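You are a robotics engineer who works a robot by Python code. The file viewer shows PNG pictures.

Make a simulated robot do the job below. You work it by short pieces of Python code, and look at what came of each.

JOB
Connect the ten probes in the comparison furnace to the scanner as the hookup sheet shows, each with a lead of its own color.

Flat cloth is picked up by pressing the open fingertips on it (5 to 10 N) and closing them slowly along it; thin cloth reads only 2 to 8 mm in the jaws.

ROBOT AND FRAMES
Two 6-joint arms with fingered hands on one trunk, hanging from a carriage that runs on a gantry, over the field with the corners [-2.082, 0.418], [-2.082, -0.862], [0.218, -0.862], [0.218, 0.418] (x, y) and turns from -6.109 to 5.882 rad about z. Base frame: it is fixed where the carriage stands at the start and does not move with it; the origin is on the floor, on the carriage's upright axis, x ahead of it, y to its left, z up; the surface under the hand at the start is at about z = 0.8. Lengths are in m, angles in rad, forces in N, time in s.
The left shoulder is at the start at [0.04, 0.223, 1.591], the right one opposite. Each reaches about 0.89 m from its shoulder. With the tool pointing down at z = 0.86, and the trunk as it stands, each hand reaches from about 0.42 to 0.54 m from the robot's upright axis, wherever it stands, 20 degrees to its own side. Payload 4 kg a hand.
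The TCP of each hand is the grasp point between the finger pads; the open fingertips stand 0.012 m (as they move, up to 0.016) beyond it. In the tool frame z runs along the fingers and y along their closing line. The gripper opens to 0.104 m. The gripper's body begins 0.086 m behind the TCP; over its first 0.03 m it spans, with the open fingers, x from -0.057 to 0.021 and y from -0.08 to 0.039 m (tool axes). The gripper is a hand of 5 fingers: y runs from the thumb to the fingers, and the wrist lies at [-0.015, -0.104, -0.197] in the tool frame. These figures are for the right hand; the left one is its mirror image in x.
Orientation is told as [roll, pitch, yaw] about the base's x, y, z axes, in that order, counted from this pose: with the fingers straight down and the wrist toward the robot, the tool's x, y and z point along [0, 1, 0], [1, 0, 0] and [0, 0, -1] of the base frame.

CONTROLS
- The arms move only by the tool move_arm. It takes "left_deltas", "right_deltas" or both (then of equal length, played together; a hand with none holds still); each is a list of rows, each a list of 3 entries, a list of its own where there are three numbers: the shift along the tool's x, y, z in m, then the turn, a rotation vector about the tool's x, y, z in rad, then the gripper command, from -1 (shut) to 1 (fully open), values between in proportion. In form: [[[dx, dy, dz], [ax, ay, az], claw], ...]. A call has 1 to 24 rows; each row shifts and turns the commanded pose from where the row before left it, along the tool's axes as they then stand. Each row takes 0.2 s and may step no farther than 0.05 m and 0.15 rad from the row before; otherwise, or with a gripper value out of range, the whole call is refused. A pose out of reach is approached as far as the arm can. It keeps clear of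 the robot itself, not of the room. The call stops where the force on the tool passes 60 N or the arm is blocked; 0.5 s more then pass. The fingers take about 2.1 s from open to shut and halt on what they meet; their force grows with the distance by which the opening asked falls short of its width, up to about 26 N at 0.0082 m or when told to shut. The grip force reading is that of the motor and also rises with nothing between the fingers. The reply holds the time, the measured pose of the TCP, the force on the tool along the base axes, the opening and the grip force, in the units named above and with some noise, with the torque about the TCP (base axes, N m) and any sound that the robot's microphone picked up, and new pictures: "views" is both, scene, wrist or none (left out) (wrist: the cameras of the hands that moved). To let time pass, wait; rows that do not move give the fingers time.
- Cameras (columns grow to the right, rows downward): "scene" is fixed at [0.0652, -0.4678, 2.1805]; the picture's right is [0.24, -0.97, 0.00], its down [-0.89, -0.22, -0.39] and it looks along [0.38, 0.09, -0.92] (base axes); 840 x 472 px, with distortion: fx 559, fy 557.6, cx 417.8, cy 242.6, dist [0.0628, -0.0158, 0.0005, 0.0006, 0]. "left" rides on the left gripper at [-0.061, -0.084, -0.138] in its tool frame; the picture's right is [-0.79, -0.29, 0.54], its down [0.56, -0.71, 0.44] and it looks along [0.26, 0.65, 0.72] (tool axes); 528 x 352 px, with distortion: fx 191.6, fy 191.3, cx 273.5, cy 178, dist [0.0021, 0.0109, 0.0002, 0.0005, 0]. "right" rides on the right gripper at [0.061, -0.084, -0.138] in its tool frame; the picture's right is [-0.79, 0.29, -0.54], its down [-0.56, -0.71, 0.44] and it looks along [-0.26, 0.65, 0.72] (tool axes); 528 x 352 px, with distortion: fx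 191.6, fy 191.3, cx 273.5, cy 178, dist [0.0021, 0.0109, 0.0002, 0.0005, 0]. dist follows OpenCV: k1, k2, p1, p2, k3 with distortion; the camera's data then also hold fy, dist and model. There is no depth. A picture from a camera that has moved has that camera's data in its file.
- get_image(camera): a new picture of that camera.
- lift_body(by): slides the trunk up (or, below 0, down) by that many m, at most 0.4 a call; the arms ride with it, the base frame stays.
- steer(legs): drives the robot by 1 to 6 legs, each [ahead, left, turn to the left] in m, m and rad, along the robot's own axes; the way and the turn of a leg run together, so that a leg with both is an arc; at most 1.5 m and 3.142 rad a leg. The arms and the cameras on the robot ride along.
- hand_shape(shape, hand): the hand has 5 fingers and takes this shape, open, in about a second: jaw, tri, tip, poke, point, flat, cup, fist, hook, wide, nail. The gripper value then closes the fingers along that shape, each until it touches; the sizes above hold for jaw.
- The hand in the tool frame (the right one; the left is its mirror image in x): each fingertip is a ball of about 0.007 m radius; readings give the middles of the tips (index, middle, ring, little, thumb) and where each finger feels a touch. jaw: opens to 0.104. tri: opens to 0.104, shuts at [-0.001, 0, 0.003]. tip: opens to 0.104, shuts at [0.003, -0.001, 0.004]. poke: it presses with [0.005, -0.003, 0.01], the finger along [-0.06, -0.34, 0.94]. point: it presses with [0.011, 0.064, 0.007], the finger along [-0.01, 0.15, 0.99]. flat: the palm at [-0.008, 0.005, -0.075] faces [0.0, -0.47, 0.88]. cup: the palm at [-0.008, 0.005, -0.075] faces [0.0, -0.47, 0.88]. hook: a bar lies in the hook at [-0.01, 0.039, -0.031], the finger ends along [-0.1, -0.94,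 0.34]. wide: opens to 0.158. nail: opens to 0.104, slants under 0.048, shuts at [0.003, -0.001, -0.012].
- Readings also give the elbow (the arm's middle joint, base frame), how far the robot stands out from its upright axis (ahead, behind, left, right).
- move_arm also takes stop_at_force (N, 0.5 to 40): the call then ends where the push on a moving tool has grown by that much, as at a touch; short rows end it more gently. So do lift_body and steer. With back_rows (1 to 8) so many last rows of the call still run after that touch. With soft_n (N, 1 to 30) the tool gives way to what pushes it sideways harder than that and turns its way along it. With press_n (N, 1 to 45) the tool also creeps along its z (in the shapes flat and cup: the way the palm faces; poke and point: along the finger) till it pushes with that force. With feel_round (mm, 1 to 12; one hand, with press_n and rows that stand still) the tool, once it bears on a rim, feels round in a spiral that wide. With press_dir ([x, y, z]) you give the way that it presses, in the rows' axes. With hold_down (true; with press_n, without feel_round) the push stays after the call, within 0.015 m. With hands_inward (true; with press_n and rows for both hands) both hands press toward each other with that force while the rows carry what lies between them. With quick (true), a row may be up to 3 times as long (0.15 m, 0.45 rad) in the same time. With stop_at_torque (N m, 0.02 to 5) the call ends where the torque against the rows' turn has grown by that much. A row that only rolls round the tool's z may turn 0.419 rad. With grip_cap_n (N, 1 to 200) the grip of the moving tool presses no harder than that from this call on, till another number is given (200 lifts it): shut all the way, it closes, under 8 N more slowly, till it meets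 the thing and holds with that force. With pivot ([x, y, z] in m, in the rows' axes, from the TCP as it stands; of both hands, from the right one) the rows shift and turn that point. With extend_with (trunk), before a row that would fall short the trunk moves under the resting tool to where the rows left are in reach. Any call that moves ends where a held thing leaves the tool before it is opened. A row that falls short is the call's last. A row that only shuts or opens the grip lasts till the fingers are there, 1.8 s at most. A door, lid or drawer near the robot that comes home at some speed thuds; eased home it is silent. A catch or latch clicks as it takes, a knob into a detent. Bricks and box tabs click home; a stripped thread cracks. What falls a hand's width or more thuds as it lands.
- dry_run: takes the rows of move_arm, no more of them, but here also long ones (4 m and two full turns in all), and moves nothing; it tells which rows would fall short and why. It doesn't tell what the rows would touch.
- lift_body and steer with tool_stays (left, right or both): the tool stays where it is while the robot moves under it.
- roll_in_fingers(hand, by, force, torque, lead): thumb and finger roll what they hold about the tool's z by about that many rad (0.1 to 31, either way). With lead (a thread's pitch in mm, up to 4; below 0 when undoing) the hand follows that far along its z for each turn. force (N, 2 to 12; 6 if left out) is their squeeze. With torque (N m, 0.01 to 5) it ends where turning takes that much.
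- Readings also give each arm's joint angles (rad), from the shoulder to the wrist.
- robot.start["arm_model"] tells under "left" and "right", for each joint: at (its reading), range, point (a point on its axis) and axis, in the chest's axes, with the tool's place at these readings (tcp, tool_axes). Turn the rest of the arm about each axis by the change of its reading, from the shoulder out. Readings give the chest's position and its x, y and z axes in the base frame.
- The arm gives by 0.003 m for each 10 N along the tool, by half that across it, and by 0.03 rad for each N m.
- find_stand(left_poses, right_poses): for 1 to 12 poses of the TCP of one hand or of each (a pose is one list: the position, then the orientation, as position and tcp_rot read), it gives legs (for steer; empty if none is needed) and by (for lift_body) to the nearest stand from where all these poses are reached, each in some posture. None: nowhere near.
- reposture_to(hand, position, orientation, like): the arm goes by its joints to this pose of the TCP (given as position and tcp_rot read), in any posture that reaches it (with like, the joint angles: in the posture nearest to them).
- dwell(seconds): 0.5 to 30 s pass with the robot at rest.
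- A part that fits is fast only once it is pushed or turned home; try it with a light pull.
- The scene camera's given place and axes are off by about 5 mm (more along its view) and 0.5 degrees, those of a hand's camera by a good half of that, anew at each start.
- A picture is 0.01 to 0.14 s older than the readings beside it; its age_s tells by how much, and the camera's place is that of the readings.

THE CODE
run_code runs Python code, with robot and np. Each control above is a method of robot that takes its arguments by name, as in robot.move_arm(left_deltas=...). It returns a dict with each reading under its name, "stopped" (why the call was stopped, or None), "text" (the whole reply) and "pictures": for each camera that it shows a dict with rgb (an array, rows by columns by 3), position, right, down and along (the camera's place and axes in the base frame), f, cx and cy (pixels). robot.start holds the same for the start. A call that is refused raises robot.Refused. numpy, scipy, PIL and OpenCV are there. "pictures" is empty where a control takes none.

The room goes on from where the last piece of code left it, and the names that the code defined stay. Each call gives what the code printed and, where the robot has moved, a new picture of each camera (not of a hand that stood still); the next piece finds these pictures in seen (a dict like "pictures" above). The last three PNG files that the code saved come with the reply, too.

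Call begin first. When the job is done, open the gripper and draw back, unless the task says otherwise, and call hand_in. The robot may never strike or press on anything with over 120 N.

Request:
begin()

```text
The code runs in /workdir/runs/start0.
time: 0.0
left_position: [0.5918, 0.4241, 1.1107]
left_tcp_rot: [0.002, 0.001, -0.001]
left_ft_force: [0.0, -0.6, -0.6]
left_ft_torque: [0.02, 0.03, 0.0]
left_grip_width: 0.1039
left_grip_force: 0.1
left_shape: jaw
left_fingertips: [[-0.0107, 0.0582, 0.0027], [0.0098, 0.0589, 0.0043], [0.0306, 0.0589, 0.0002], [0.0548, 0.0545, -0.0178], [0.0004, -0.0588, 0.0022]]
left_joint angles: [0.37, 0.349, 0.0, 1.318, 0.387, -1.058, -0.099]
left_elbow: [0.1818, 0.3396, 1.3]
right_position: [0.3416, -0.5222, 1.111]
right_tcp_rot: [0.001, 0.001, 0.0]
right_ft_force: [-0.4, 0.8, -1.4]
right_ft_torque: [-0.02, 0.01, 0.0]
right_grip_width: 0.1036
right_grip_force: 0.0
right_shape: jaw
right_fingertips: [[0.0114, 0.0577, 0.0032], [-0.0102, 0.0589, 0.0031], [-0.0313, 0.0593, 0.0], [-0.0554, 0.0552, -0.0178], [-0.0006, -0.0586, 0.0024]]
right_joint angles: [-0.829, 1.237, 0.0, 1.831, 0.307, -0.304, 0.942]
right_elbow: [-0.0244, -0.5475, 1.4957]
trunk travel left (down, up): [-0.764, 0.036]
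robot x, y, heading: [-0.0029, -0.0009, 0.002]
stands out: [0.668, 0.094, 0.487, 0.619]
chest position: [0.0009, 0.0007, 1.5915]
chest axes: [[1.0, 0.0, 0.0], [0.0, 1.0, 0.0], [0.0, 0.0, 1.0]]
at 0 s; pictures: scene, right, left
```

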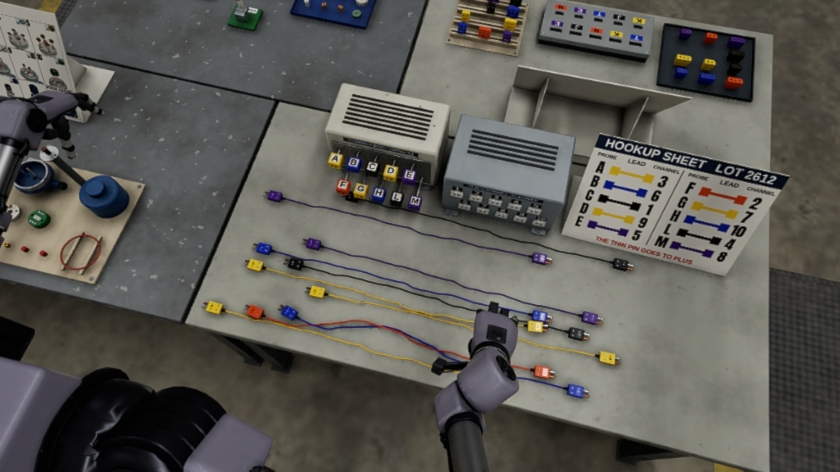

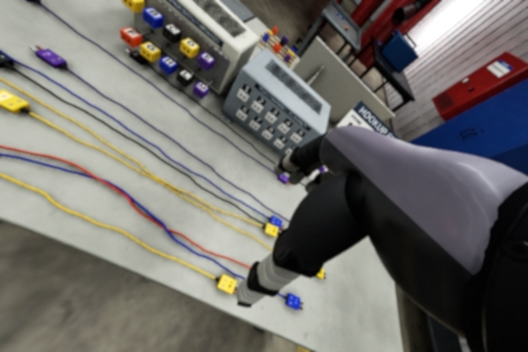

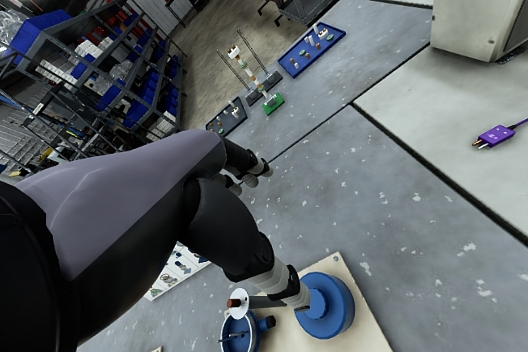

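```python
import cv2, numpy as np
from PIL import Image
print(robot.start.keys())
p=robot.start['pictures']
for k,v in p.items():
    print(k,{a:b for a,b in v.items() if a!='rgb'})
im=p['scene']['rgb']
def crop(im,x0,y0,x1,y1,s,name):
    c=im[y0:y1,x0:x1]
    c=cv2.resize(c,None,fx=s,fy=s,interpolation=cv2.INTER_CUBIC)
    Image.fromarray(c).save(name)
crop(im,550,120,800,290,5,'a.png')
crop(im,310,70,590,250,5,'b.png')
crop(im,190,170,650,420,3,'c.png')
print(robot.start['arm_model'])
```

```text
dict_keys(['stopped', 'text', 'time', 'left_position', 'left_tcp_rot', 'left_ft_force', 'left_ft_torque', 'left_grip_width', 'left_grip_force', 'left_shape', 'left_fingertips', 'left_joint angles', 'left_elbow', 'right_position', 'right_tcp_rot', 'right_ft_force', 'right_ft_torque', 'right_grip_width', 'right_grip_force', 'right_shape', 'right_fingertips', 'right_joint angles', 'right_elbow', 'trunk travel left (down, up)', 'robot x, y, heading', 'stands out', 'chest position', 'chest axes', 'pictures', 'arm_model'])
scene {'position': array([ 0.0652, -0.4678,  2.1805]), 'right': array([ 0.2388, -0.9711,  0.    ]), 'down': array([-0.8931, -0.2197, -0.3925]), 'along': array([ 0.3811,  0.0937, -0.9198]), 'f': 559.0, 'cx': 417.8, 'cy': 242.6, 'fy': 557.6, 'dist': array([ 0.0628, -0.0158,  0.0005,  0.0006,  0.    ]), 'model': 'radial', 'age_s': 0.067}
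right {'position': array([ 0.2587, -0.4626,  1.2491]), 'right': array([ 0.2894, -0.789 ,  0.5419]), 'down': array([-0.7068, -0.5579, -0.435 ]), 'along': array([ 0.6455, -0.2572, -0.7192]), 'f': 191.6, 'cx': 273.5, 'cy': 178.0, 'fy': 191.3, 'dist': array([0.0021, 0.0109, 0.0002, 0.0005, 0.    ]), 'model': 'radial', 'age_s': 0.073}
left {'position': array([0.5094, 0.3639, 1.2477]), 'right': array([-0.2902, -0.788 , -0.543 ]), 'down': array([-0.705 ,  0.5598, -0.4355]), 'along': array([ 0.6472,  0.2564, -0.718 ]), 'f': 191.6, 'cx': 273.5, 'cy': 178.0, 'fy': 191.3, 'dist': array([0.0021, 0.0109, 0.0002, 0.0005, 0.    ]), 'model': 'radial', 'age_s': 0.079}
{'left': {'at': [0.36966, 0.34941, 0.0, 1.31703, 0.38781, -1.05767, -0.09879], 'range': [[-1.15192, 2.96706], [-0.40143, 2.56563], [0.0, 0.0], [0.03491, 2.51327], [-2.86234, 2.86234], [-2.00713, 2.00713], [-3.00197, 3.00197]], 'point': [[0.04, 0.1524, 0.0], [0.04, 0.223, 0.0], [0.075, 0.2583, -0.0904], [0.185, 0.3408, -0.2905], [0.2855, 0.3594, -0.3061], [0.4881, 0.4397, -0.2826], [0.5212, 0.4397, -0.3265]], 'axis': [[0.0, -1.0, 0.0], [0.9324, 0.0, 0.3613], [0.0, 0.0, 0.0], [0.1237, -0.9395, -0.3193], [-0.9878, -0.086, -0.1298], [0.0788, -0.9951, 0.0594], [-0.6019, 0.0, 0.7986]], 'slides': [False, False, False, False, False, False, False], 'tcp': [0.5925, 0.4247, -0.4798], 'tool_axes': [[0.0, 1.0, 0.0], [1.0, 0.0, 0.0001], [0.0001, 0.0, -1.0]]}, 'right': {'at': [-0.82903, 1.23831, 0.0, 1.8305, 0.30788, -0.30439, 0.94213], 'range': [[-1.15192, 2.96706], [-0.40143, 2.56563], [0.0, 0.0], [0.03491, 2.51327], [-2.86234, 2.86234], [-2.00713, 2.00713], [-3.00197, 3.00197]], 'point': [[0.04, -0.1523, 0.0], [0.04, -0.223, 0.0], [0.0152, -0.3206, -0.0228], [-0.0224, -0.5483, -0.0982], [0.0465, -0.5519, -0.1752], [0.237, -0.5377, -0.2825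], [0.2701, -0.5377, -0.3265]], 'axis': [[0.0, -1.0, 0.0], [-0.6756, 0.0, 0.7373], [0.0, 0.0, 0.0], [0.6969, -0.3265, 0.6386], [0.7147, 0.2428, -0.6559], [0.6462, -0.588, 0.4866], [0.6017, 0.0004, -0.7987]], 'slides': [False, False, False, False, False, False, False], 'tcp': [0.3414, -0.5226, -0.4798], 'tool_axes': [[-0.0003, 1.0, 0.0003], [1.0, 0.0003, -0.0001], [-0.0001, 0.0003, -1.0]]}}
at 0 s; pictures: a.png, b.png, c.png
```

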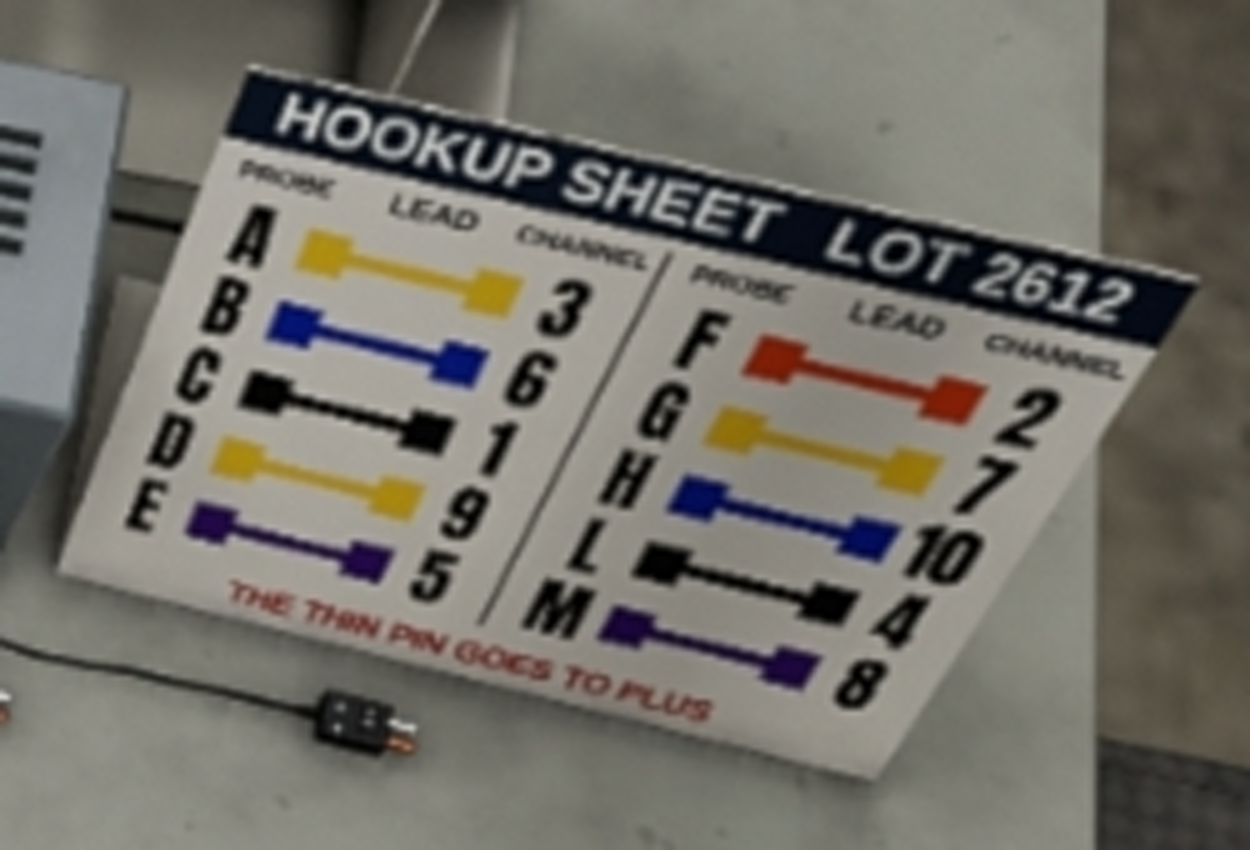

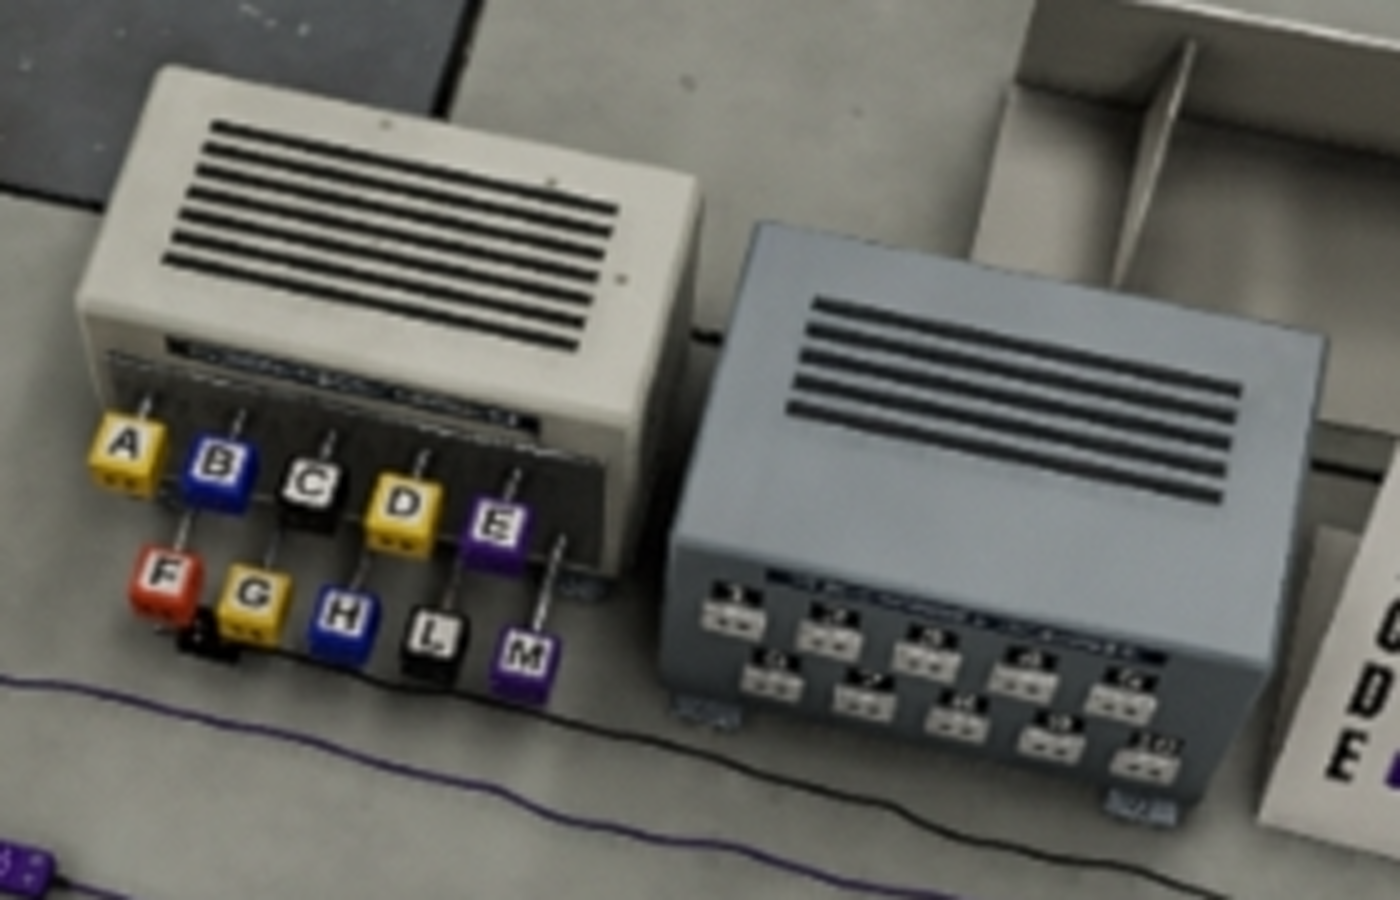

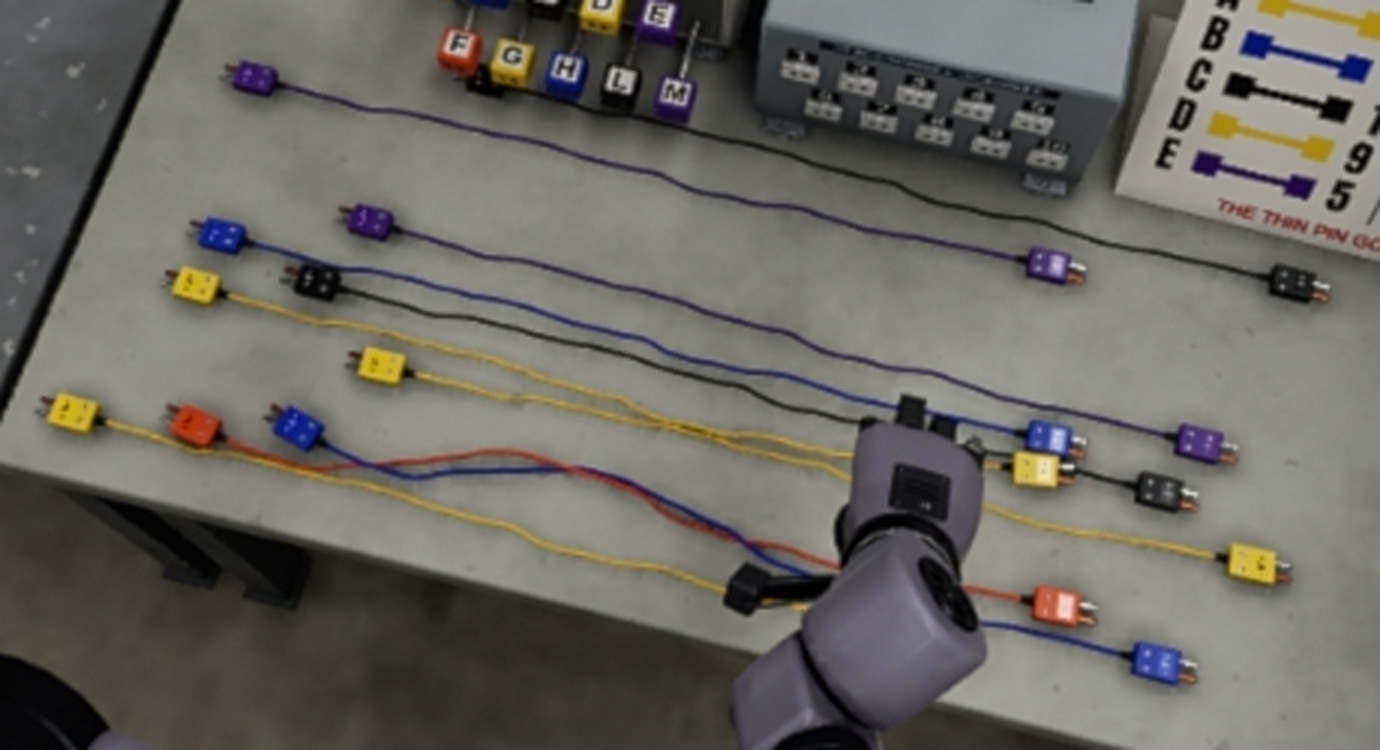

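```python
from scipy.spatial.transform import Rotation as Rot
np.set_printoptions(precision=4,suppress=True,linewidth=160)
R0=np.array([[0,1,0],[1,0,0],[0,0,-1.]]).T
def rpy2R(r): return Rot.from_euler('xyz',r).as_matrix()@R0
def R2rpy(R): return Rot.from_matrix(R@R0.T).as_euler('xyz')
def Kof(c): return np.array([[c['f'],0,c['cx']],[0,c['fy'],c['cy']],[0,0,1.]])
def camR(c):
    M=np.array([c['right'],c['down'],c['along']]).T
    u,s,vt=np.linalg.svd(M); return u@vt
def ray(c,uv):
    n=cv2.undistortPoints(np.array(uv,float).reshape(-1,1,2),Kof(c),np.array(c['dist'],float)).reshape(-1,2)
    d=np.c_[n,np.ones(len(n))]@camR(c).T
    d/=np.linalg.norm(d,axis=1)[:,None]
    return d if np.ndim(uv)>1 else d[0]
def onz(c,uv,z):
    d=ray(c,uv); o=np.array(c['position'])
    t=(z-o[2])/d[...,2]
    return o+d*np.array(t)[...,None]
def proj(c,P):
    P=np.atleast_2d(np.array(P,float))
    Q=(P-c['position'])@camR(c)
    uv,_=cv2.projectPoints(Q,np.zeros(3),np.zeros(3),Kof(c),np.array(c['dist'],float))
    return uv.reshape(-1,2)
def triang(obs):
    A=np.zeros((3,3));b=np.zeros(3)
    for c,uv in obs:
        d=ray(c,uv);M=np.eye(3)-np.outer(d,d);A+=M;b+=M@c['position']
    P=np.linalg.solve(A,b)
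    return P,[np.round(proj(c,P)[0]-uv,1) for c,uv in obs]
S0=robot.start['pictures']['scene']
pts={'pur1L':(274,196),'pur1R':(540,259),'blk1L':(351,197),'blk1R':(621,264),'pur2L':(313,244),'pur2R':(590,318),'blu1L':(263,249),'blu1R':(540,315),'blk2L':(295,264),'blk2R':(576,334),
'yel1L':(255,265),'yel2L':(317,292),'yelRa':(535,326),'yelRb':(607,358),'yel3L':(214,307),'redL':(255,312),'redR':(542,372),'blu2L':(289,312),'blu2R':(575,391),
'tableFL':(186,322),'tableFR':(769,468),'scanFootL':(451,212),'scanFootR':(538,232),'furnFootR':(426,187),'sheetBL':(562,234),'sheetBR':(725,275)}
for k,v in pts.items(): print(k,onz(S0,v,0.805))
Rr=robot.start['pictures']['right']
print(triang([(S0,(335,160)),(Rr,(134,3))]))
print(triang([(S0,(415,202)),(Rr,(201,88))]))
print(triang([(S0,(343,186)),(Rr,(131,37))]))
print(triang([(S0,(410,176)),(Rr,(206,61))]))
crop(Rr['rgb'],100,0,350,200,5,'a.png')
crop(robot.start['pictures']['left']['rgb'],440,100,528,170,10,'b.png')
```

```text
pur1L [0.6766 0.0917 0.805 ]
pur1R [ 0.6663 -0.6514  0.805 ]
blk1L [ 0.7246 -0.1151  0.805 ]
blk1R [ 0.7028 -0.8572  0.805 ]
pur2L [ 0.5645 -0.0572  0.805 ]
pur2R [ 0.5381 -0.7969  0.805 ]
blu1L [0.5193 0.0665 0.805 ]
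blu1R [ 0.5154 -0.6747  0.805 ]
blk2L [ 0.4988 -0.0292  0.805 ]
blk2R [ 0.4888 -0.7683  0.805 ]
yel1L [0.4714 0.071  0.805 ]
yel2L [ 0.4388 -0.1089  0.805 ]
yelRa [ 0.4842 -0.667   0.805 ]
yelRb [ 0.4478 -0.8483  0.805 ]
yel3L [0.3397 0.1307 0.805 ]
redL [0.3514 0.0262 0.805 ]
redR [ 0.3756 -0.7009  0.805 ]
blu2L [ 0.3715 -0.0568  0.805 ]
blu2R [ 0.3505 -0.7832  0.805 ]
tableFL [0.2873 0.1829 0.805 ]
tableFR [ 0.2912 -1.2167  0.805 ]
scanFootL [ 0.7456 -0.3941  0.805 ]
scanFootR [ 0.7425 -0.634   0.805 ]
furnFootR [ 0.805  -0.3095  0.805 ]
sheetBL [ 0.752 -0.697  0.805]
sheetBR [ 0.7356 -1.1145  0.805 ]
(array([ 0.7763, -0.0697,  0.9019]), [array([ 1. , -0.5]), array([-1.5, -0.5])])
(array([ 0.723 , -0.2994,  0.8639]), [array([ 0.4, -0.1]), array([-0.4, -0.1])])
(array([ 0.7324, -0.0966,  0.8476]), [array([ 0.5, -0.3]), array([-0.7, -0.2])])
(array([ 0.7694, -0.2738,  0.9115]), [array([ 0., -0.]), array([-0., -0.])])
at 0 s; pictures: a.png, b.png
```

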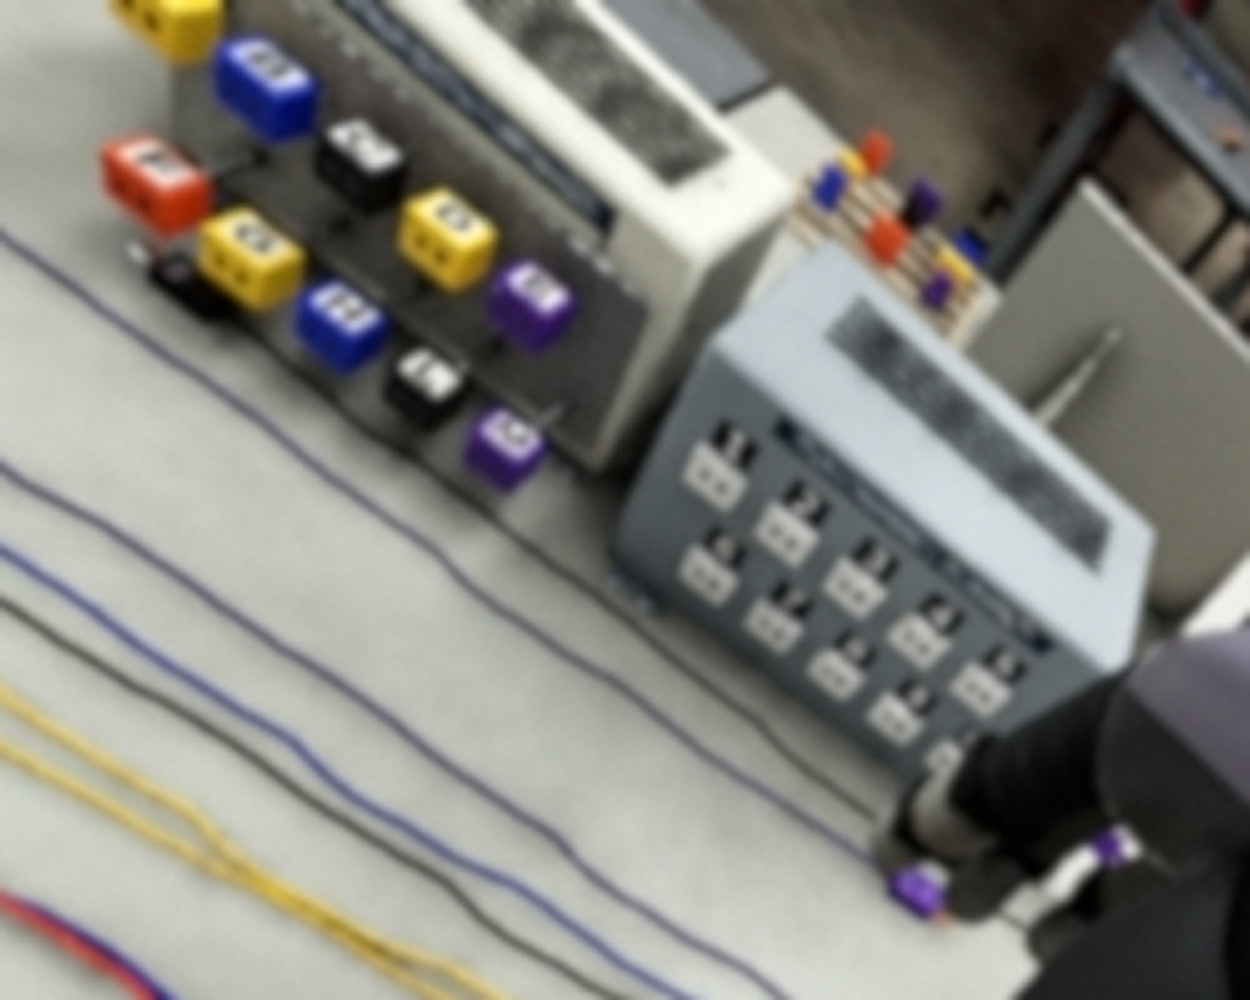

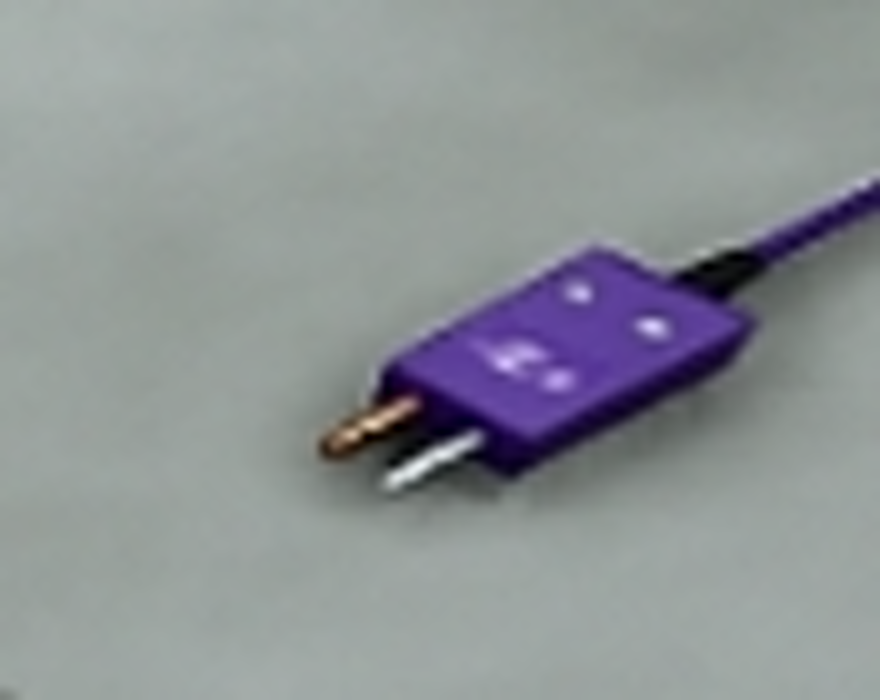

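```python
import time
AM=robot.start['arm_model']
ST=dict(robot.start)
def upd(r):
    for k,v in r.items():
        if k!='pictures': ST[k]=v
    return r
def fk(h,q,full=False):
    m=AM[h];R=np.eye(3);t=np.zeros(3);ax=[];pt=[]
    for i in range(7):
        a=np.array(m['axis'][i]);p=np.array(m['point'][i])
        if i==2: ax.append(np.zeros(3));pt.append(R@p+t);continue
        a=a/np.linalg.norm(a)
        ax.append(R@a);pt.append(R@p+t)
        Ri=Rot.from_rotvec(a*(q[i]-m['at'][i])).as_matrix()
        t=R@(p-Ri@p)+t;R=R@Ri
    P=R@np.array(m['tcp'])+t;RR=R@np.array(m['tool_axes']).T
    return (P,RR,np.array(ax),np.array(pt)) if full else (P,RR)
def ik(h,P,R,q0,it=60):
    q=np.array(q0,float);rg=np.array(AM[h]['range'])
    for _ in range(it):
        p,r,ax,pt=fk(h,q,True)
        e=np.r_[P-p,0.3*Rot.from_matrix(R@r.T).as_rotvec()]
        if np.linalg.norm(e)<2e-4: break
        J=np.r_[np.cross(ax,p-pt).T,0.3*ax.T]
        dq=J.T@np.linalg.solve(J@J.T+1e-4*np.eye(6),e)
        dq*=min(1,0.4/max(1e-9,np.abs(dq).max()))
        q=np.clip(q+dq,rg[:,0],rg[:,1])
    return q,np.linalg.norm(e)
def Rz(a): return Rot.from_euler('z',a).as_matrix()
def Rx(a): return Rot.from_euler('x',a).as_matrix()
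def Ry(a): return Rot.from_euler('y',a).as_matrix()
def ikw(h,P,R,stand,q0):
    x,y,hd,z=stand
    C=Rz(hd)
    return ik(h,C.T@(np.array(P)-[x,y,z]),C.T@R,q0)
def margin(h,q):
    rg=np.array(AM[h]['range']);m=np.minimum(q-rg[:,0],rg[:,1]-q);m[2]=9;return m.min()
def pose(h): return np.array(ST[h+'_position']),rpy2R(ST[h+'_tcp_rot'])
for sh in ['tip','tri','nail']:
    r=upd(robot.hand_shape(shape=sh,hand='left'))
    print(sh,r['left_fingertips'],r['left_grip_width'])
    r=upd(robot.move_arm(left_deltas=[[[0,0,0],[0,0,0],-0.5]]*2,views='wrist'))
    print(sh,r['left_fingertips'],r['left_grip_width'])
    Image.fromarray(cv2.resize(r['pictures']['left']['rgb'],None,fx=2,fy=2,interpolation=cv2.INTER_CUBIC)).save(sh+'.png')
print(r['text'])
```

```text
tip [[-0.0114, 0.0567, 0.0027], [0.0104, -0.0041, -0.0424], [0.0262, -0.0068, -0.0507], [0.0419, -0.0108, -0.0555], [0.0004, -0.0588, 0.0022]] 0.0992
tip [[-0.0069, 0.0189, 0.0042], [0.0098, -0.0043, -0.0473], [0.0263, -0.0079, -0.0546], [0.0423, -0.0101, -0.0621], [0.0001, -0.0211, 0.0024]] 0.0267
tri [[-0.0111, 0.0572, 0.0036], [0.0102, 0.0559, 0.0036], [0.0263, -0.0079, -0.0546], [0.0423, -0.0101, -0.0621], [-0.0001, -0.0598, 0.0017]] 0.0955
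tri [[-0.0069, 0.0198, 0.0047], [0.0102, 0.0201, 0.0043], [0.0263, -0.0079, -0.0546], [0.0412, -0.0102, -0.0606], [-0.0004, -0.0205, 0.0034]] 0.0256
nail [[-0.0114, 0.0556, 0.0043], [0.0107, -0.0029, -0.0453], [0.0263, -0.0079, -0.0546], [0.0412, -0.0102, -0.0606], [0.0008, -0.0579, 0.0014]] 0.1021
nail [[-0.0076, 0.0197, -0.0128], [0.0103, -0.0047, -0.0469], [0.0263, -0.0079, -0.0546], [0.0425, -0.0107, -0.0622], [0.0001, -0.0205, -0.0128]] 0.0256
time: 9.2
left_position: [0.5918, 0.4241, 1.1107]
left_tcp_rot: [0.002, 0.001, -0.001]
left_ft_force: [-0.4, 0.0, -0.3]
left_mean force: [0.05, 0.19, 0.08]
left_ft_torque: [-0.01, 0.01, -0.02]
left_grip_width: 0.0256
left_grip_force: 0.0
left_shape: nail
left_fingertips: [[-0.0076, 0.0197, -0.0128], [0.0103, -0.0047, -0.0469], [0.0263, -0.0079, -0.0546], [0.0425, -0.0107, -0.0622], [0.0001, -0.0205, -0.0128]]
left_joint angles: [0.37, 0.349, 0.0, 1.318, 0.387, -1.058, -0.099]
left_elbow: [0.1818, 0.3396, 1.3]
right_position: [0.3416, -0.5222, 1.111]
right_tcp_rot: [0.001, 0.001, 0.0]
right_ft_force: [0.0, 0.6, 0.5]
right_mean force: [0.1, 0.17, -0.1]
right_ft_torque: [-0.04, 0.01, 0.0]
right_grip_width: 0.1036
right_grip_force: 0.0
right_shape: jaw
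right_fingertips: [[0.0114, 0.0577, 0.0032], [-0.0102, 0.0589, 0.0031], [-0.0313, 0.0593, 0.0], [-0.0554, 0.0552, -0.0178], [-0.0006, -0.0586, 0.0024]]
right_joint angles: [-0.829, 1.237, 0.0, 1.831, 0.307, -0.304, 0.942]
right_elbow: [-0.0244, -0.5475, 1.4957]
left joints allow a turn about the tool's z of: [1.047, -1.92]
trunk travel left (down, up): [-0.764, 0.036]
robot x, y, heading: [-0.0029, -0.0009, 0.002]
stands out: [0.653, 0.094, 0.487, 0.619]
chest position: [0.0009, 0.0007, 1.5915]
chest axes: [[1.0, 0.0, 0.0], [0.0, 1.0, 0.0], [0.0, 0.0, 1.0]]
at 9 s; pictures: scene, left, tip.png, tri.png, nail.png
```

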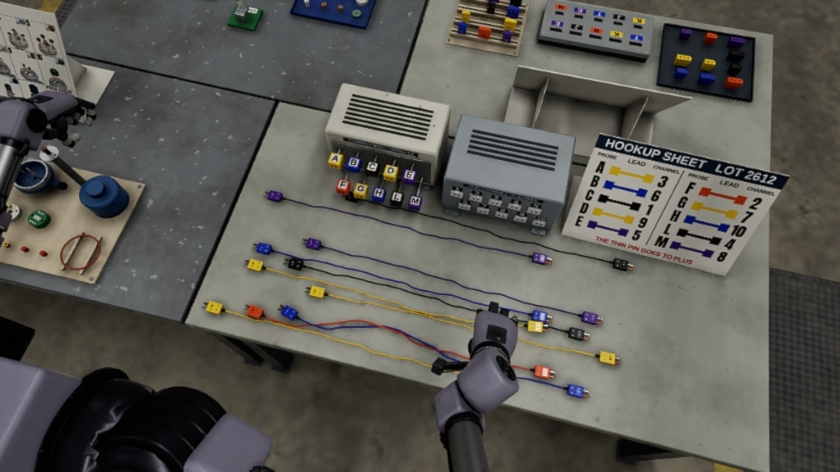

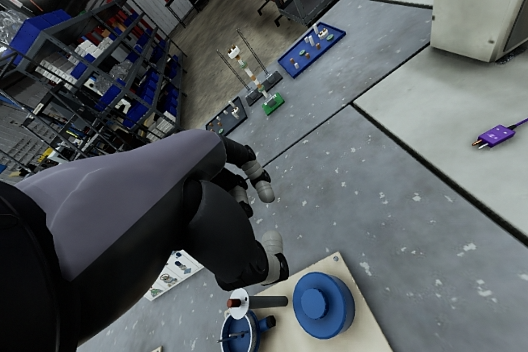

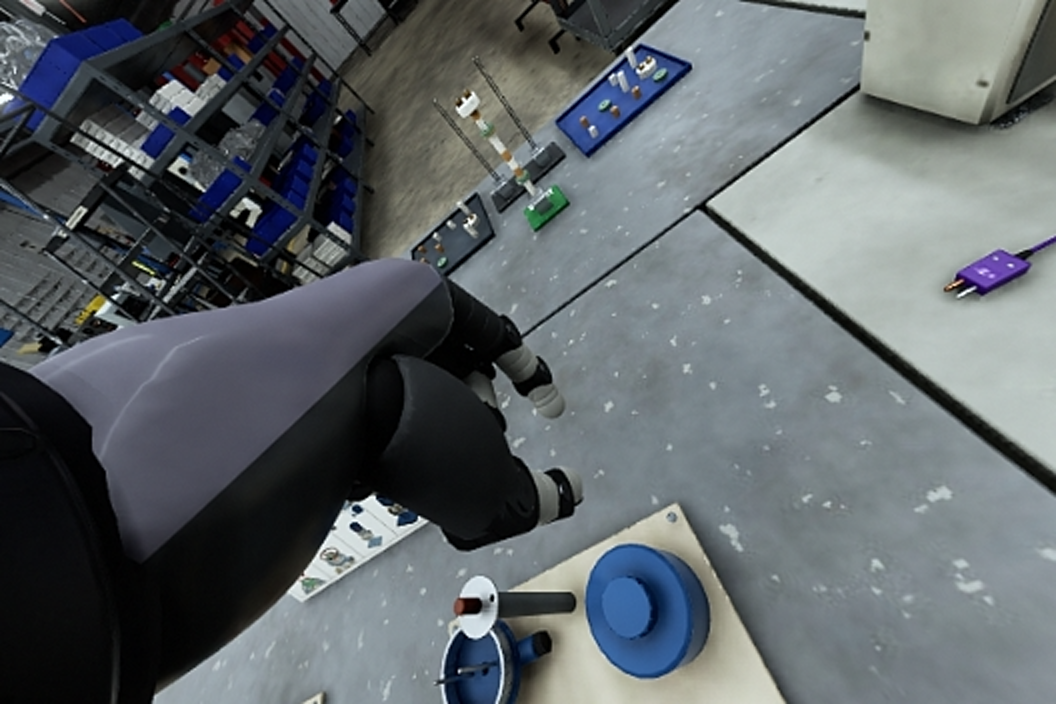

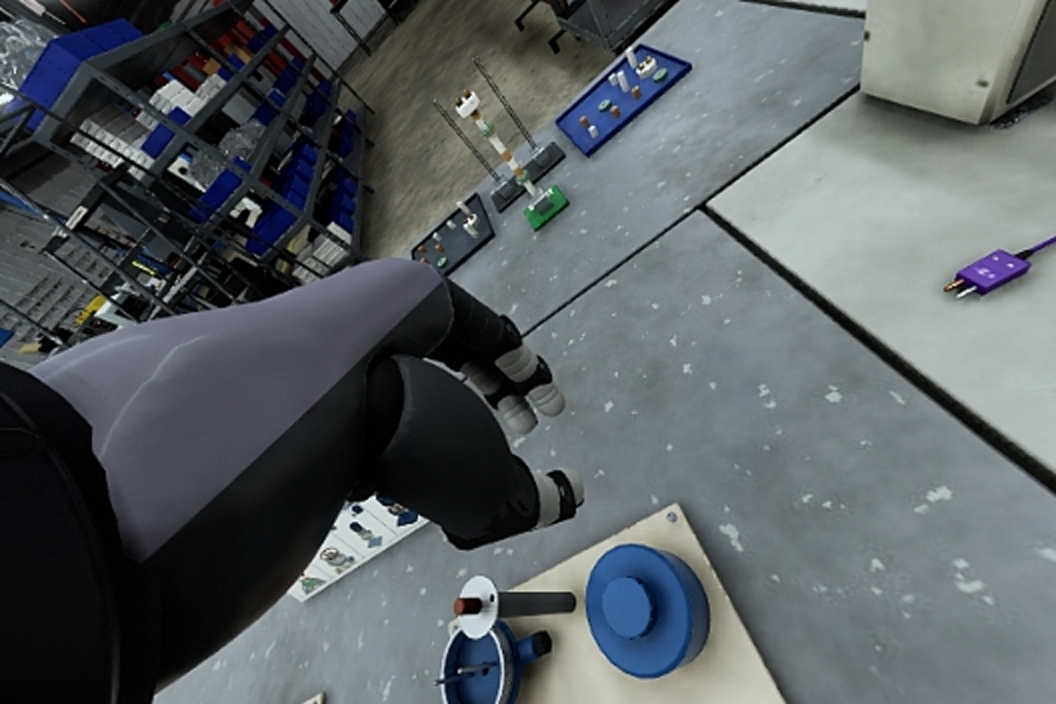

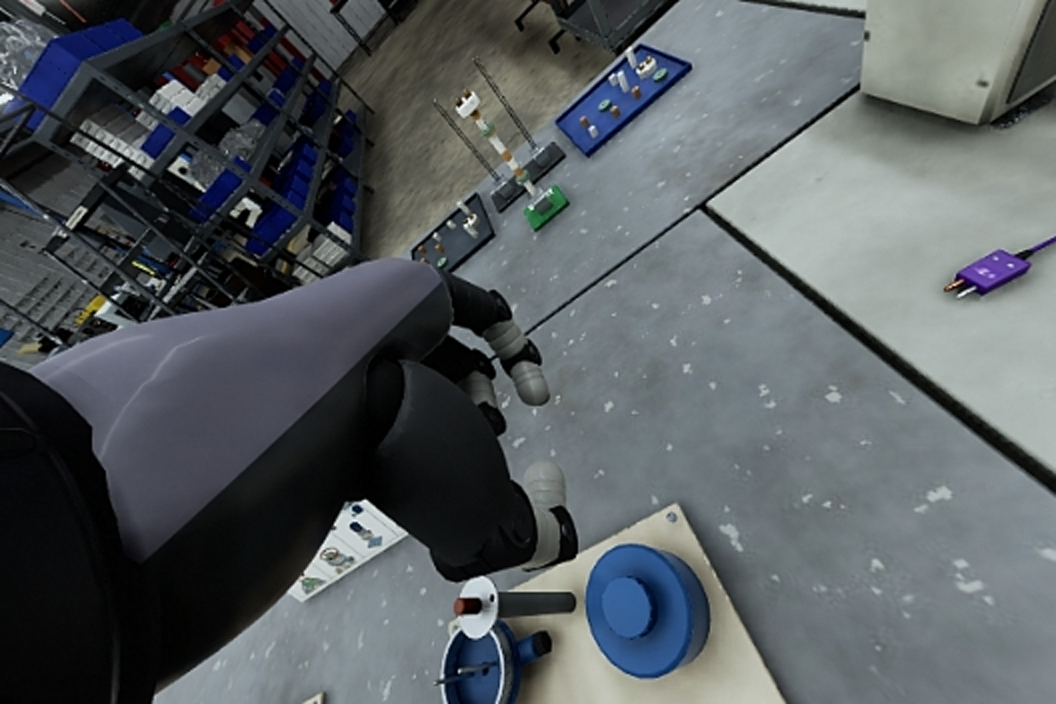

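```python
def graspR(h,Rp,th):
    X,Y,Z=Rp.T
    z=-np.cos(th)*Z+np.sin(th)*X
    y=Y if h=='left' else -Y
    return np.array([np.cross(y,z),y,z]).T
def manip(h,q):
    p,r,ax,pt=fk(h,q,True)
    J=np.r_[np.cross(ax,p-pt).T,0.3*ax.T]
    return np.linalg.svd(J,compute_uv=False)[5]
def evalstand(h,stand,poses,q0):
    res=[];q=q0
    for P,R in poses:
        q,e=ikw(h,P,R,stand,q,it=40) if False else ikw(h,P,R,stand,q)
        if e>1e-3: return None
        res.append((margin(h,q),manip(h,q),q))
    return res
th=np.radians(20)
t0=time.time()
def pathposes(h,P0,y0,P1,y1,th,n=4):
    return [(np.array(P0)*(1-s)+np.array(P1)*s,graspR(h,Rz(y0*(1-s)+y1*s),th)) for s in np.linspace(0,1,n)]
h='left'
poses=pathposes(h,(0.5,-0.75,0.81),-np.pi/2,(0.73,-0.5,0.88),0,th)
out=[]
for x in [0.0,0.1,0.21]:
  for y in [-0.86,-0.7]:
    for hd in [-0.6,-0.3,0,0.3,0.6]:
      for z in [1.3,1.4,1.5]:
        r=evalstand(h,(x,y,hd,z),poses,AM[h]['at'])
        if r: out.append((min(a[0] for a in r),min(a[1] for a in r),x,y,hd,z,r[0][2],r[-1][2]))
out.sort(key=lambda a:-min(a[0],5*a[1]))
for o in out[:12]: print(np.round(o[:6],2),np.round(o[6],2),np.round(o[7],2))
print(len(out),time.time()-t0)
```

```text
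[ 0.46  0.09  0.   -0.86 -0.3   1.3 ] [-0.17  0.06  0.    1.97  0.14 -1.07  0.43] [ 0.6   0.31  0.    0.96 -0.44 -1.38  1.88]
[ 0.48  0.09  0.1  -0.86 -0.6   1.4 ] [-0.68  0.15  0.    1.87 -0.18 -0.5   0.98] [-0.22  0.67  0.    1.48 -0.04 -1.43  2.39]
[ 0.7   0.08  0.   -0.86 -0.6   1.4 ] [-0.45  0.31  0.    1.74  0.02 -0.58  0.94] [ 0.2   0.6   0.    0.99 -0.14 -1.26  2.19]
[ 0.43  0.08  0.   -0.86 -0.6   1.3 ] [-0.56  0.48  0.    2.08  0.04 -0.83  1.11] [ 0.1   0.77  0.    1.35  0.05 -1.54  2.17]
[ 0.35  0.11  0.1  -0.86 -0.3   1.4 ] [-0.42 -0.05  0.    1.85  0.1  -0.71  0.33] [ 0.24  0.28  0.    1.19 -0.45 -1.33  2.02]
[ 0.32  0.11  0.1  -0.86 -0.3   1.3 ] [-0.45 -0.08  0.    2.19  0.06 -1.02  0.35] [ 0.25  0.35  0.    1.5  -0.37 -1.6   1.88]
[ 0.31  0.09  0.   -0.7  -0.6   1.4 ] [-0.18 -0.1   0.    1.6  -0.27 -0.71  0.81] [ 0.39  0.32  0.    0.95 -0.43 -1.41  2.24]
[ 0.37  0.05  0.1  -0.86 -0.3   1.5 ] [-0.3  -0.03  0.    1.43  0.16 -0.41  0.27] [ 0.36  0.23  0.    0.67 -0.6  -0.98  2.25]
[ 0.26  0.12  0.   -0.7  -0.6   1.3 ] [-0.2  -0.14  0.    1.95 -0.23 -1.03  0.68] [ 0.37  0.39  0.    1.28 -0.36 -1.69  2.09]
[ 0.28  0.04  0.1  -0.86 -0.6   1.3 ] [-0.79  0.25  0.    2.23 -0.14 -0.76  1.02] [-0.41  1.02  0.    1.82  0.29 -1.62  2.59]
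[ 0.22  0.09  0.21 -0.86 -0.3   1.4 ] [-0.71 -0.18  0.    1.99  0.1  -0.58  0.18] [-0.11  0.29  0.    1.61 -0.43 -1.44  2.08]
[ 0.43  0.04  0.   -0.86 -0.3   1.4 ] [-0.15  0.04  0.    1.63  0.16 -0.77  0.37] [ 0.69  0.27  0.    0.47 -0.57 -1.03  2.1 ]
27 1.2036843299865723
at 9 s; pictures: none, as the robot has not moved
```

```python
def search(h,poses,xs,ys,hds,zs,seeds=None,top=10):
    out=[]
    if seeds is None: seeds=[AM[h]['at']]
    for x in xs:
      for y in ys:
        for hd in hds:
          for z in zs:
            for s in seeds:
                r=evalstand(h,(x,y,hd,z),poses,s)
                if r: out.append((min(a[0] for a in r),min(a[1] for a in r),x,y,hd,z,r[0][2],r[-1][2]))
    out.sort(key=lambda a:-min(a[0],5*a[1]))
    for o in out[:top]: print(np.round(o[:6],2),np.round(o[6],2),np.round(o[7],2))
    print(len(out))
    return out
h='left'
poses=pathposes(h,(0.73,-0.2,0.88),0,(0.5,0.0,0.81),np.pi/2,th)
o=search(h,poses,[0.0,0.1,0.21],[-0.86,-0.7,-0.55,-0.4,-0.2],[-0.3,0,0.3,0.6,0.9,1.2],[1.2,1.3,1.4,1.5],seeds=[[0,0.3,0,1.5,-0.3,-1.4,2.0]])
h='right'
poses=pathposes(h,(0.73,-0.2,0.88),0,(0.5,0.0,0.81),np.pi/2,th)
o=search(h,poses,[0.0,0.1,0.21],[-0.2,0,0.2,0.4],[-0.6,-0.3,0,0.3,0.6,0.9],[1.2,1.3,1.4,1.5],seeds=[[0,0.3,0,1.5,0.3,-1.4,-2.0],AM[h]['at']])
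```

```text
[ 0.14  0.06  0.21 -0.7   0.    1.3 ] [ 0.21  0.33  0.    1.56 -0.32 -1.45  1.66] [ 0.26  0.68  0.    0.96  0.15 -1.86  2.86]
[ 0.11  0.04  0.1  -0.7   0.    1.2 ] [ 0.65  0.26  0.    1.25 -0.39 -1.51  1.51] [ 0.8   0.59  0.    0.55 -0.18 -1.88  2.7 ]
[ 0.14  0.02  0.1  -0.7  -0.3   1.3 ] [ 0.14  0.69  0.    1.4  -0.03 -1.42  1.93] [ 0.36  0.84  0.    0.49  0.3  -1.65  2.86]
[ 0.23  0.02  0.21 -0.7   0.3   1.3 ] [ 0.49 -0.06  0.    1.22 -0.61 -1.25  1.46] [ 0.86  0.31  0.    0.27 -0.39 -1.57  2.77]
[ 0.05  0.03  0.   -0.55  0.    1.2 ] [ 0.96 -0.04  0.    0.68 -0.7  -1.37  1.77] [ 0.97  0.3   0.    0.42 -0.31 -1.96  2.92]
[ 0.03  0.06  0.21 -0.55  0.3   1.4 ] [ 0.36 -0.31  0.    1.01 -0.99 -1.07  1.8 ] [ 0.53  0.08  0.    0.6  -0.42 -1.67  2.97]
[ 0.03  0.08  0.21 -0.7   0.3   1.2 ] [ 0.59 -0.07  0.    1.42 -0.59 -1.49  1.3 ] [ 0.71  0.36  0.    0.85 -0.36 -1.97  2.58]
[ 0.02  0.03  0.21 -0.7  -0.3   1.4 ] [-0.25  0.66  0.    1.52 -0.09 -1.25  2.19] [-0.02  0.79  0.    0.62  0.5  -1.46  2.98]
8
[0.64 0.11 0.1  0.2  0.3  1.4 ] [ 0.22  0.36  0.    1.18 -0.37 -1.29  2.01] [-0.51  0.25  0.    1.86  0.29 -0.61  0.45]
[ 0.53  0.1   0.21  0.4  -0.3   1.3 ] [ 0.62  0.13  0.    1.02 -0.43 -1.14  1.43] [-0.24  0.53  0.    1.98  0.9  -1.07 -0.06]
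[0.53 0.09 0.   0.2  0.3  1.3 ] [ 0.59  0.38  0.    0.94 -0.38 -1.34  1.85] [-0.3   0.42  0.    1.98  0.37 -0.93  0.59]
[0.42 0.09 0.   0.   0.6  1.4 ] [ 0.39  0.32  0.    0.95 -0.43 -1.41  2.24] [-0.27  0.02  0.    1.67 -0.16 -0.7   0.82]
[0.48 0.08 0.   0.   0.9  1.4 ] [-0.09  0.7   0.    1.3   0.05 -1.53  2.53] [-0.55  0.27  0.    1.74 -0.36 -0.62  1.47]
[0.4  0.11 0.21 0.2  0.   1.4 ] [ 0.18  0.05  0.    1.34 -0.63 -1.25  1.81] [-0.54  0.    0.    1.96  0.4  -0.79 -0.07]
[0.4  0.11 0.1  0.2  0.   1.3 ] [ 0.54  0.05  0.    1.13 -0.62 -1.36  1.71] [-0.25 -0.    0.    2.08  0.3  -1.17  0.09]
[0.4  0.08 0.1  0.2  0.   1.4 ] [ 0.56  0.04  0.    0.76 -0.7  -1.08  1.93] [-0.23  0.    0.    1.75  0.36 -0.88 -0.02]
[0.36 0.08 0.21 0.2  0.3  1.4 ] [-0.15  0.4   0.    1.61 -0.33 -1.41  2.11] [-0.8   0.16  0.    1.98  0.21 -0.46  0.42]
[0.62 0.07 0.1  0.4  0.   1.3 ] [ 0.7   0.39  0.    0.76 -0.32 -1.07  1.59] [-0.36  0.8   0.    1.89  0.94 -0.73  0.25]
63
at 9 s; pictures: none, as the robot has not moved
```

```python
CLAW={'left':-0.5,'right':1.0}
LOG=[]
def w2c(w): return float(np.clip(w/0.104*2-1,-1,1))
def rows_to(P0,Rr0,P1,R1,claw,step=0.04,astep=0.12,nmin=1):
    rv=Rot.from_matrix(Rr0.T@R1).as_rotvec()
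    n=int(max(nmin,np.ceil(np.linalg.norm(P1-P0)/step),np.ceil(np.linalg.norm(rv)/astep)))
    rows=[];Rc=Rr0.copy();dR=Rot.from_rotvec(rv/n).as_matrix()
    for i in range(n):
        rows.append([(Rc.T@(P1-P0)/n).tolist(),(rv/n).tolist(),float(claw)])
        Rc=Rc@dR
    return rows
def stand():
    x,y,hd=ST['robot x, y, heading'];c=ST['chest position'];a=ST['chest axes'][0]
    return (c[0],c[1],np.arctan2(a[1],a[0]),c[2])
def checkpath(h,wps):
    P0,Rr0=pose(h);q=np.array(ST[h+'_joint angles']);worst=(9,9,0)
    for P1,R1 in wps:
        rv=Rot.from_matrix(Rr0.T@R1).as_rotvec()
        n=int(max(1,np.linalg.norm(P1-P0)/0.05,np.linalg.norm(rv)/0.15))+1
        for s in np.linspace(0,1,n+1)[1:]:
            q,e=ikw(h,P0+(np.array(P1)-P0)*s,Rr0@Rot.from_rotvec(rv*s).as_matrix(),stand(),q)
            worst=(min(worst[0],margin(h,q)),min(worst[1],manip(h,q)),max(worst[2],e))
        P0,Rr0=np.array(P1),R1
    return np.round(worst,3),q
def goto(h,P,R=None,claw=None,step=0.04,astep=0.12,views='none',nmin=1,check=True,quiet=False,**kw):
    P0,Rr0=pose(h);P=np.array(P,float)
    if R is None: R=Rr0
    if claw is None: claw=CLAW[h]
    if check:
        w,q=checkpath(h,[(P,R)])
        if w[2]>0.003: raise Exception(f'IK path fails {w} {q}')
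    CLAW[h]=claw
    rows=rows_to(P0,Rr0,P,R,claw,step,astep,nmin)
    for i in range(0,len(rows),24):
        last=i+24>=len(rows)
        a={h+'_deltas':rows[i:i+24]}
        if last and views!='none': a['views']=views
        r=upd(robot.move_arm(**a,**kw))
        if r['stopped']:
            if not quiet: print('STOPPED',r['stopped'])
            break
    P2,R2=pose(h)
    e=P2-P;ea=Rot.from_matrix(R2@R.T).as_rotvec()
    if not r['stopped'] and (np.linalg.norm(e)>0.003 or np.linalg.norm(ea)>0.03) and not quiet: print('off',e,ea,r['text'][-300:])
    return r
def snap(cam):
    r=robot.get_image(camera=cam)
    upd({k:v for k,v in r.items() if k not in('stopped','text')})
    return r['pictures'][cam]
def show(c,name,s=2,box=None):
    im=c['rgb'] if isinstance(c,dict) else c
    if box: im=im[max(0,box[1]):box[3],max(0,box[0]):box[2]]
    Image.fromarray(cv2.resize(im,None,fx=s,fy=s,interpolation=cv2.INTER_CUBIC)).save(name)
def drive(x,y,hd,**kw):
    x0,y0,h0=ST['robot x, y, heading']
    dth=hd-h0
    d=Rz(h0).T@np.array([x-x0,y-y0,0])
    legs=[]
    if np.hypot(d[0],d[1])>0.003: legs.append([float(d[0]),float(d[1]),0.])
    if abs(dth)>0.005: legs.append([0.,0.,float(dth)])
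    if legs:
        r=upd(robot.steer(legs=legs,**kw))
        if r['stopped']: print('STOPPED',r['stopped'])
    return ST['robot x, y, heading']
r=upd(robot.hand_shape(shape='tri',hand='left'))
r=upd(robot.hand_shape(shape='tri',hand='right'))
r=goto('left',[0.45,0.30,1.13],R0,claw=-0.5)
print(pose('left')[0],ST['left_tcp_rot'])
r=goto('right',[0.30,-0.42,1.2],R0,claw=-0.5)
print(pose('right')[0],ST['right_tcp_rot'])
print(drive(0.1,-0.45,0))
print(ST['text'])
```

```text
off [0.0024 0.0015 0.0012] [ 0.003 -0.003  0.002] ow a turn about the tool's z of: [1.745, -1.222]
trunk travel left (down, up): [-0.764, 0.036]
robot x, y, heading: [-0.0029, -0.0009, 0.002]
stands out: [0.511, 0.094, 0.363, 0.619]
chest position: [0.001, 0.0008, 1.5915]
chest axes: [[1.0, 0.0, 0.0002], [0.0, 1.0, 0.0001], [-0.0002, -0.0001, 1.0]]
[0.4524 0.3015 1.1312] [0.003, -0.003, 0.002]
Traceback (most recent call last):
  File "code6", line 70, in <module>
    r=goto('right',[0.30,-0.42,1.2],R0,claw=-0.5)
  File "code6", line 32, in goto
    if w[2]>0.003: raise Exception(f'IK path fails {w} {q}')
                   ^^^^^^^^^^^^^^^^^^^^^^^^^^^^^^^^^^^^^^^^^
Exception: IK path fails [0.104 0.002 0.066] [-1.0477  1.4287  0.      2.2604 -0.2081 -0.6498  1.5669]
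at 13 s; pictures: scene, left
```

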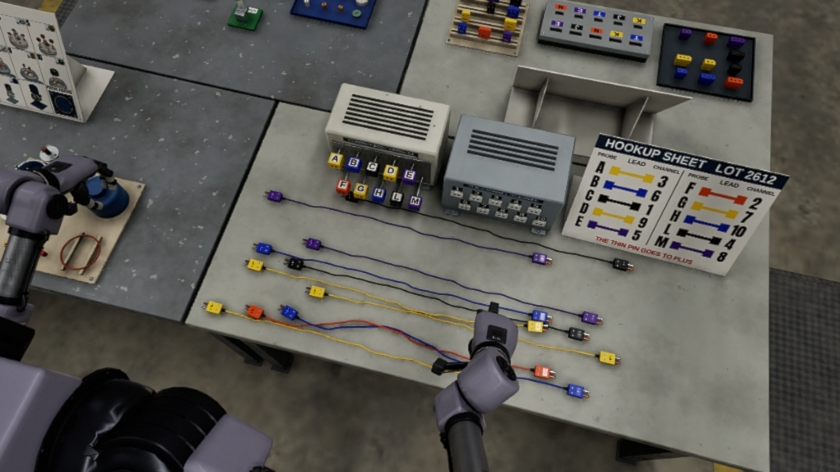

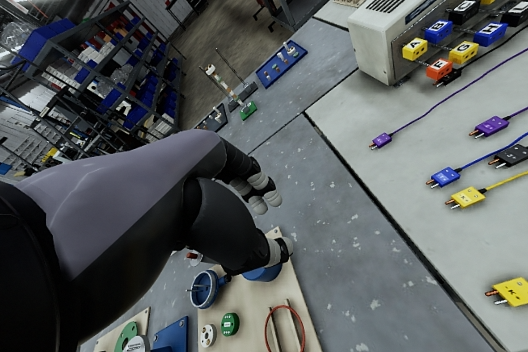

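```python
for h in ['left','right']:
  for q in [[-0.3,0.3,0,2.2,0,-0.3,0.0],[0,0.3,0,2.1,0,-0.5,0],[0,0.3,0,2.2,0,-0.8,0],[-0.3,0.5,0,2.2,0,-0.6,0.5]]:
    p,r,ax,pt=fk(h,q,True)
    print(h,q,p,R2rpy(r),'elbow',pt[3],'wrist',pt[5],round(manip(h,q),3))
```

```text
left [-0.3, 0.3, 0, 2.2, 0, -0.3, 0.0] [ 0.4968  0.3125 -0.2756] [ 0.4636 -0.8872 -0.461 ] elbow [-0.0282  0.3247 -0.3229] wrist [ 0.2773  0.338  -0.2408] 0.054
left [0, 0.3, 0, 2.1, 0, -0.5, 0] [ 0.5735  0.3403 -0.2182] [ 0.4914 -0.8937 -0.3952] elbow [ 0.0702  0.3247 -0.3287] wrist [ 0.3522  0.3461 -0.1862] 0.095
left [0, 0.3, 0, 2.2, 0, -0.8, 0] [ 0.549   0.345  -0.2334] [ 0.4016 -0.713  -0.2709] elbow [ 0.0702  0.3247 -0.3287] wrist [ 0.3379  0.338  -0.1599] 0.093
left [-0.3, 0.5, 0, 2.2, 0, -0.6, 0.5] [ 0.4873  0.3494 -0.3096] [-0.0048 -0.6507 -0.0105] elbow [-0.0203  0.388  -0.2974] wrist [ 0.285   0.3675 -0.216 ] 0.069
right [-0.3, 0.3, 0, 2.2, 0, -0.3, 0.0] [ 0.4967 -0.3124 -0.2755] [-0.4633 -0.8874  0.4607] elbow [-0.0283 -0.3247 -0.323 ] wrist [ 0.2772 -0.338  -0.2408] 0.054
right [0, 0.3, 0, 2.1, 0, -0.5, 0] [ 0.5735 -0.3402 -0.2183] [-0.491  -0.8939  0.395 ] elbow [ 0.0702 -0.3247 -0.3288] wrist [ 0.3521 -0.3461 -0.1862] 0.095
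right [0, 0.3, 0, 2.2, 0, -0.8, 0] [ 0.5489 -0.3449 -0.2335] [-0.4012 -0.7132  0.2708] elbow [ 0.0702 -0.3247 -0.3288] wrist [ 0.3377 -0.338  -0.16  ] 0.093
right [-0.3, 0.5, 0, 2.2, 0, -0.6, 0.5] [ 0.4872 -0.3493 -0.3096] [ 0.0052 -0.6508  0.0103] elbow [-0.0204 -0.388  -0.2975] wrist [ 0.2848 -0.3675 -0.216 ] 0.069
at 13 s; pictures: none, as the robot has not moved
```

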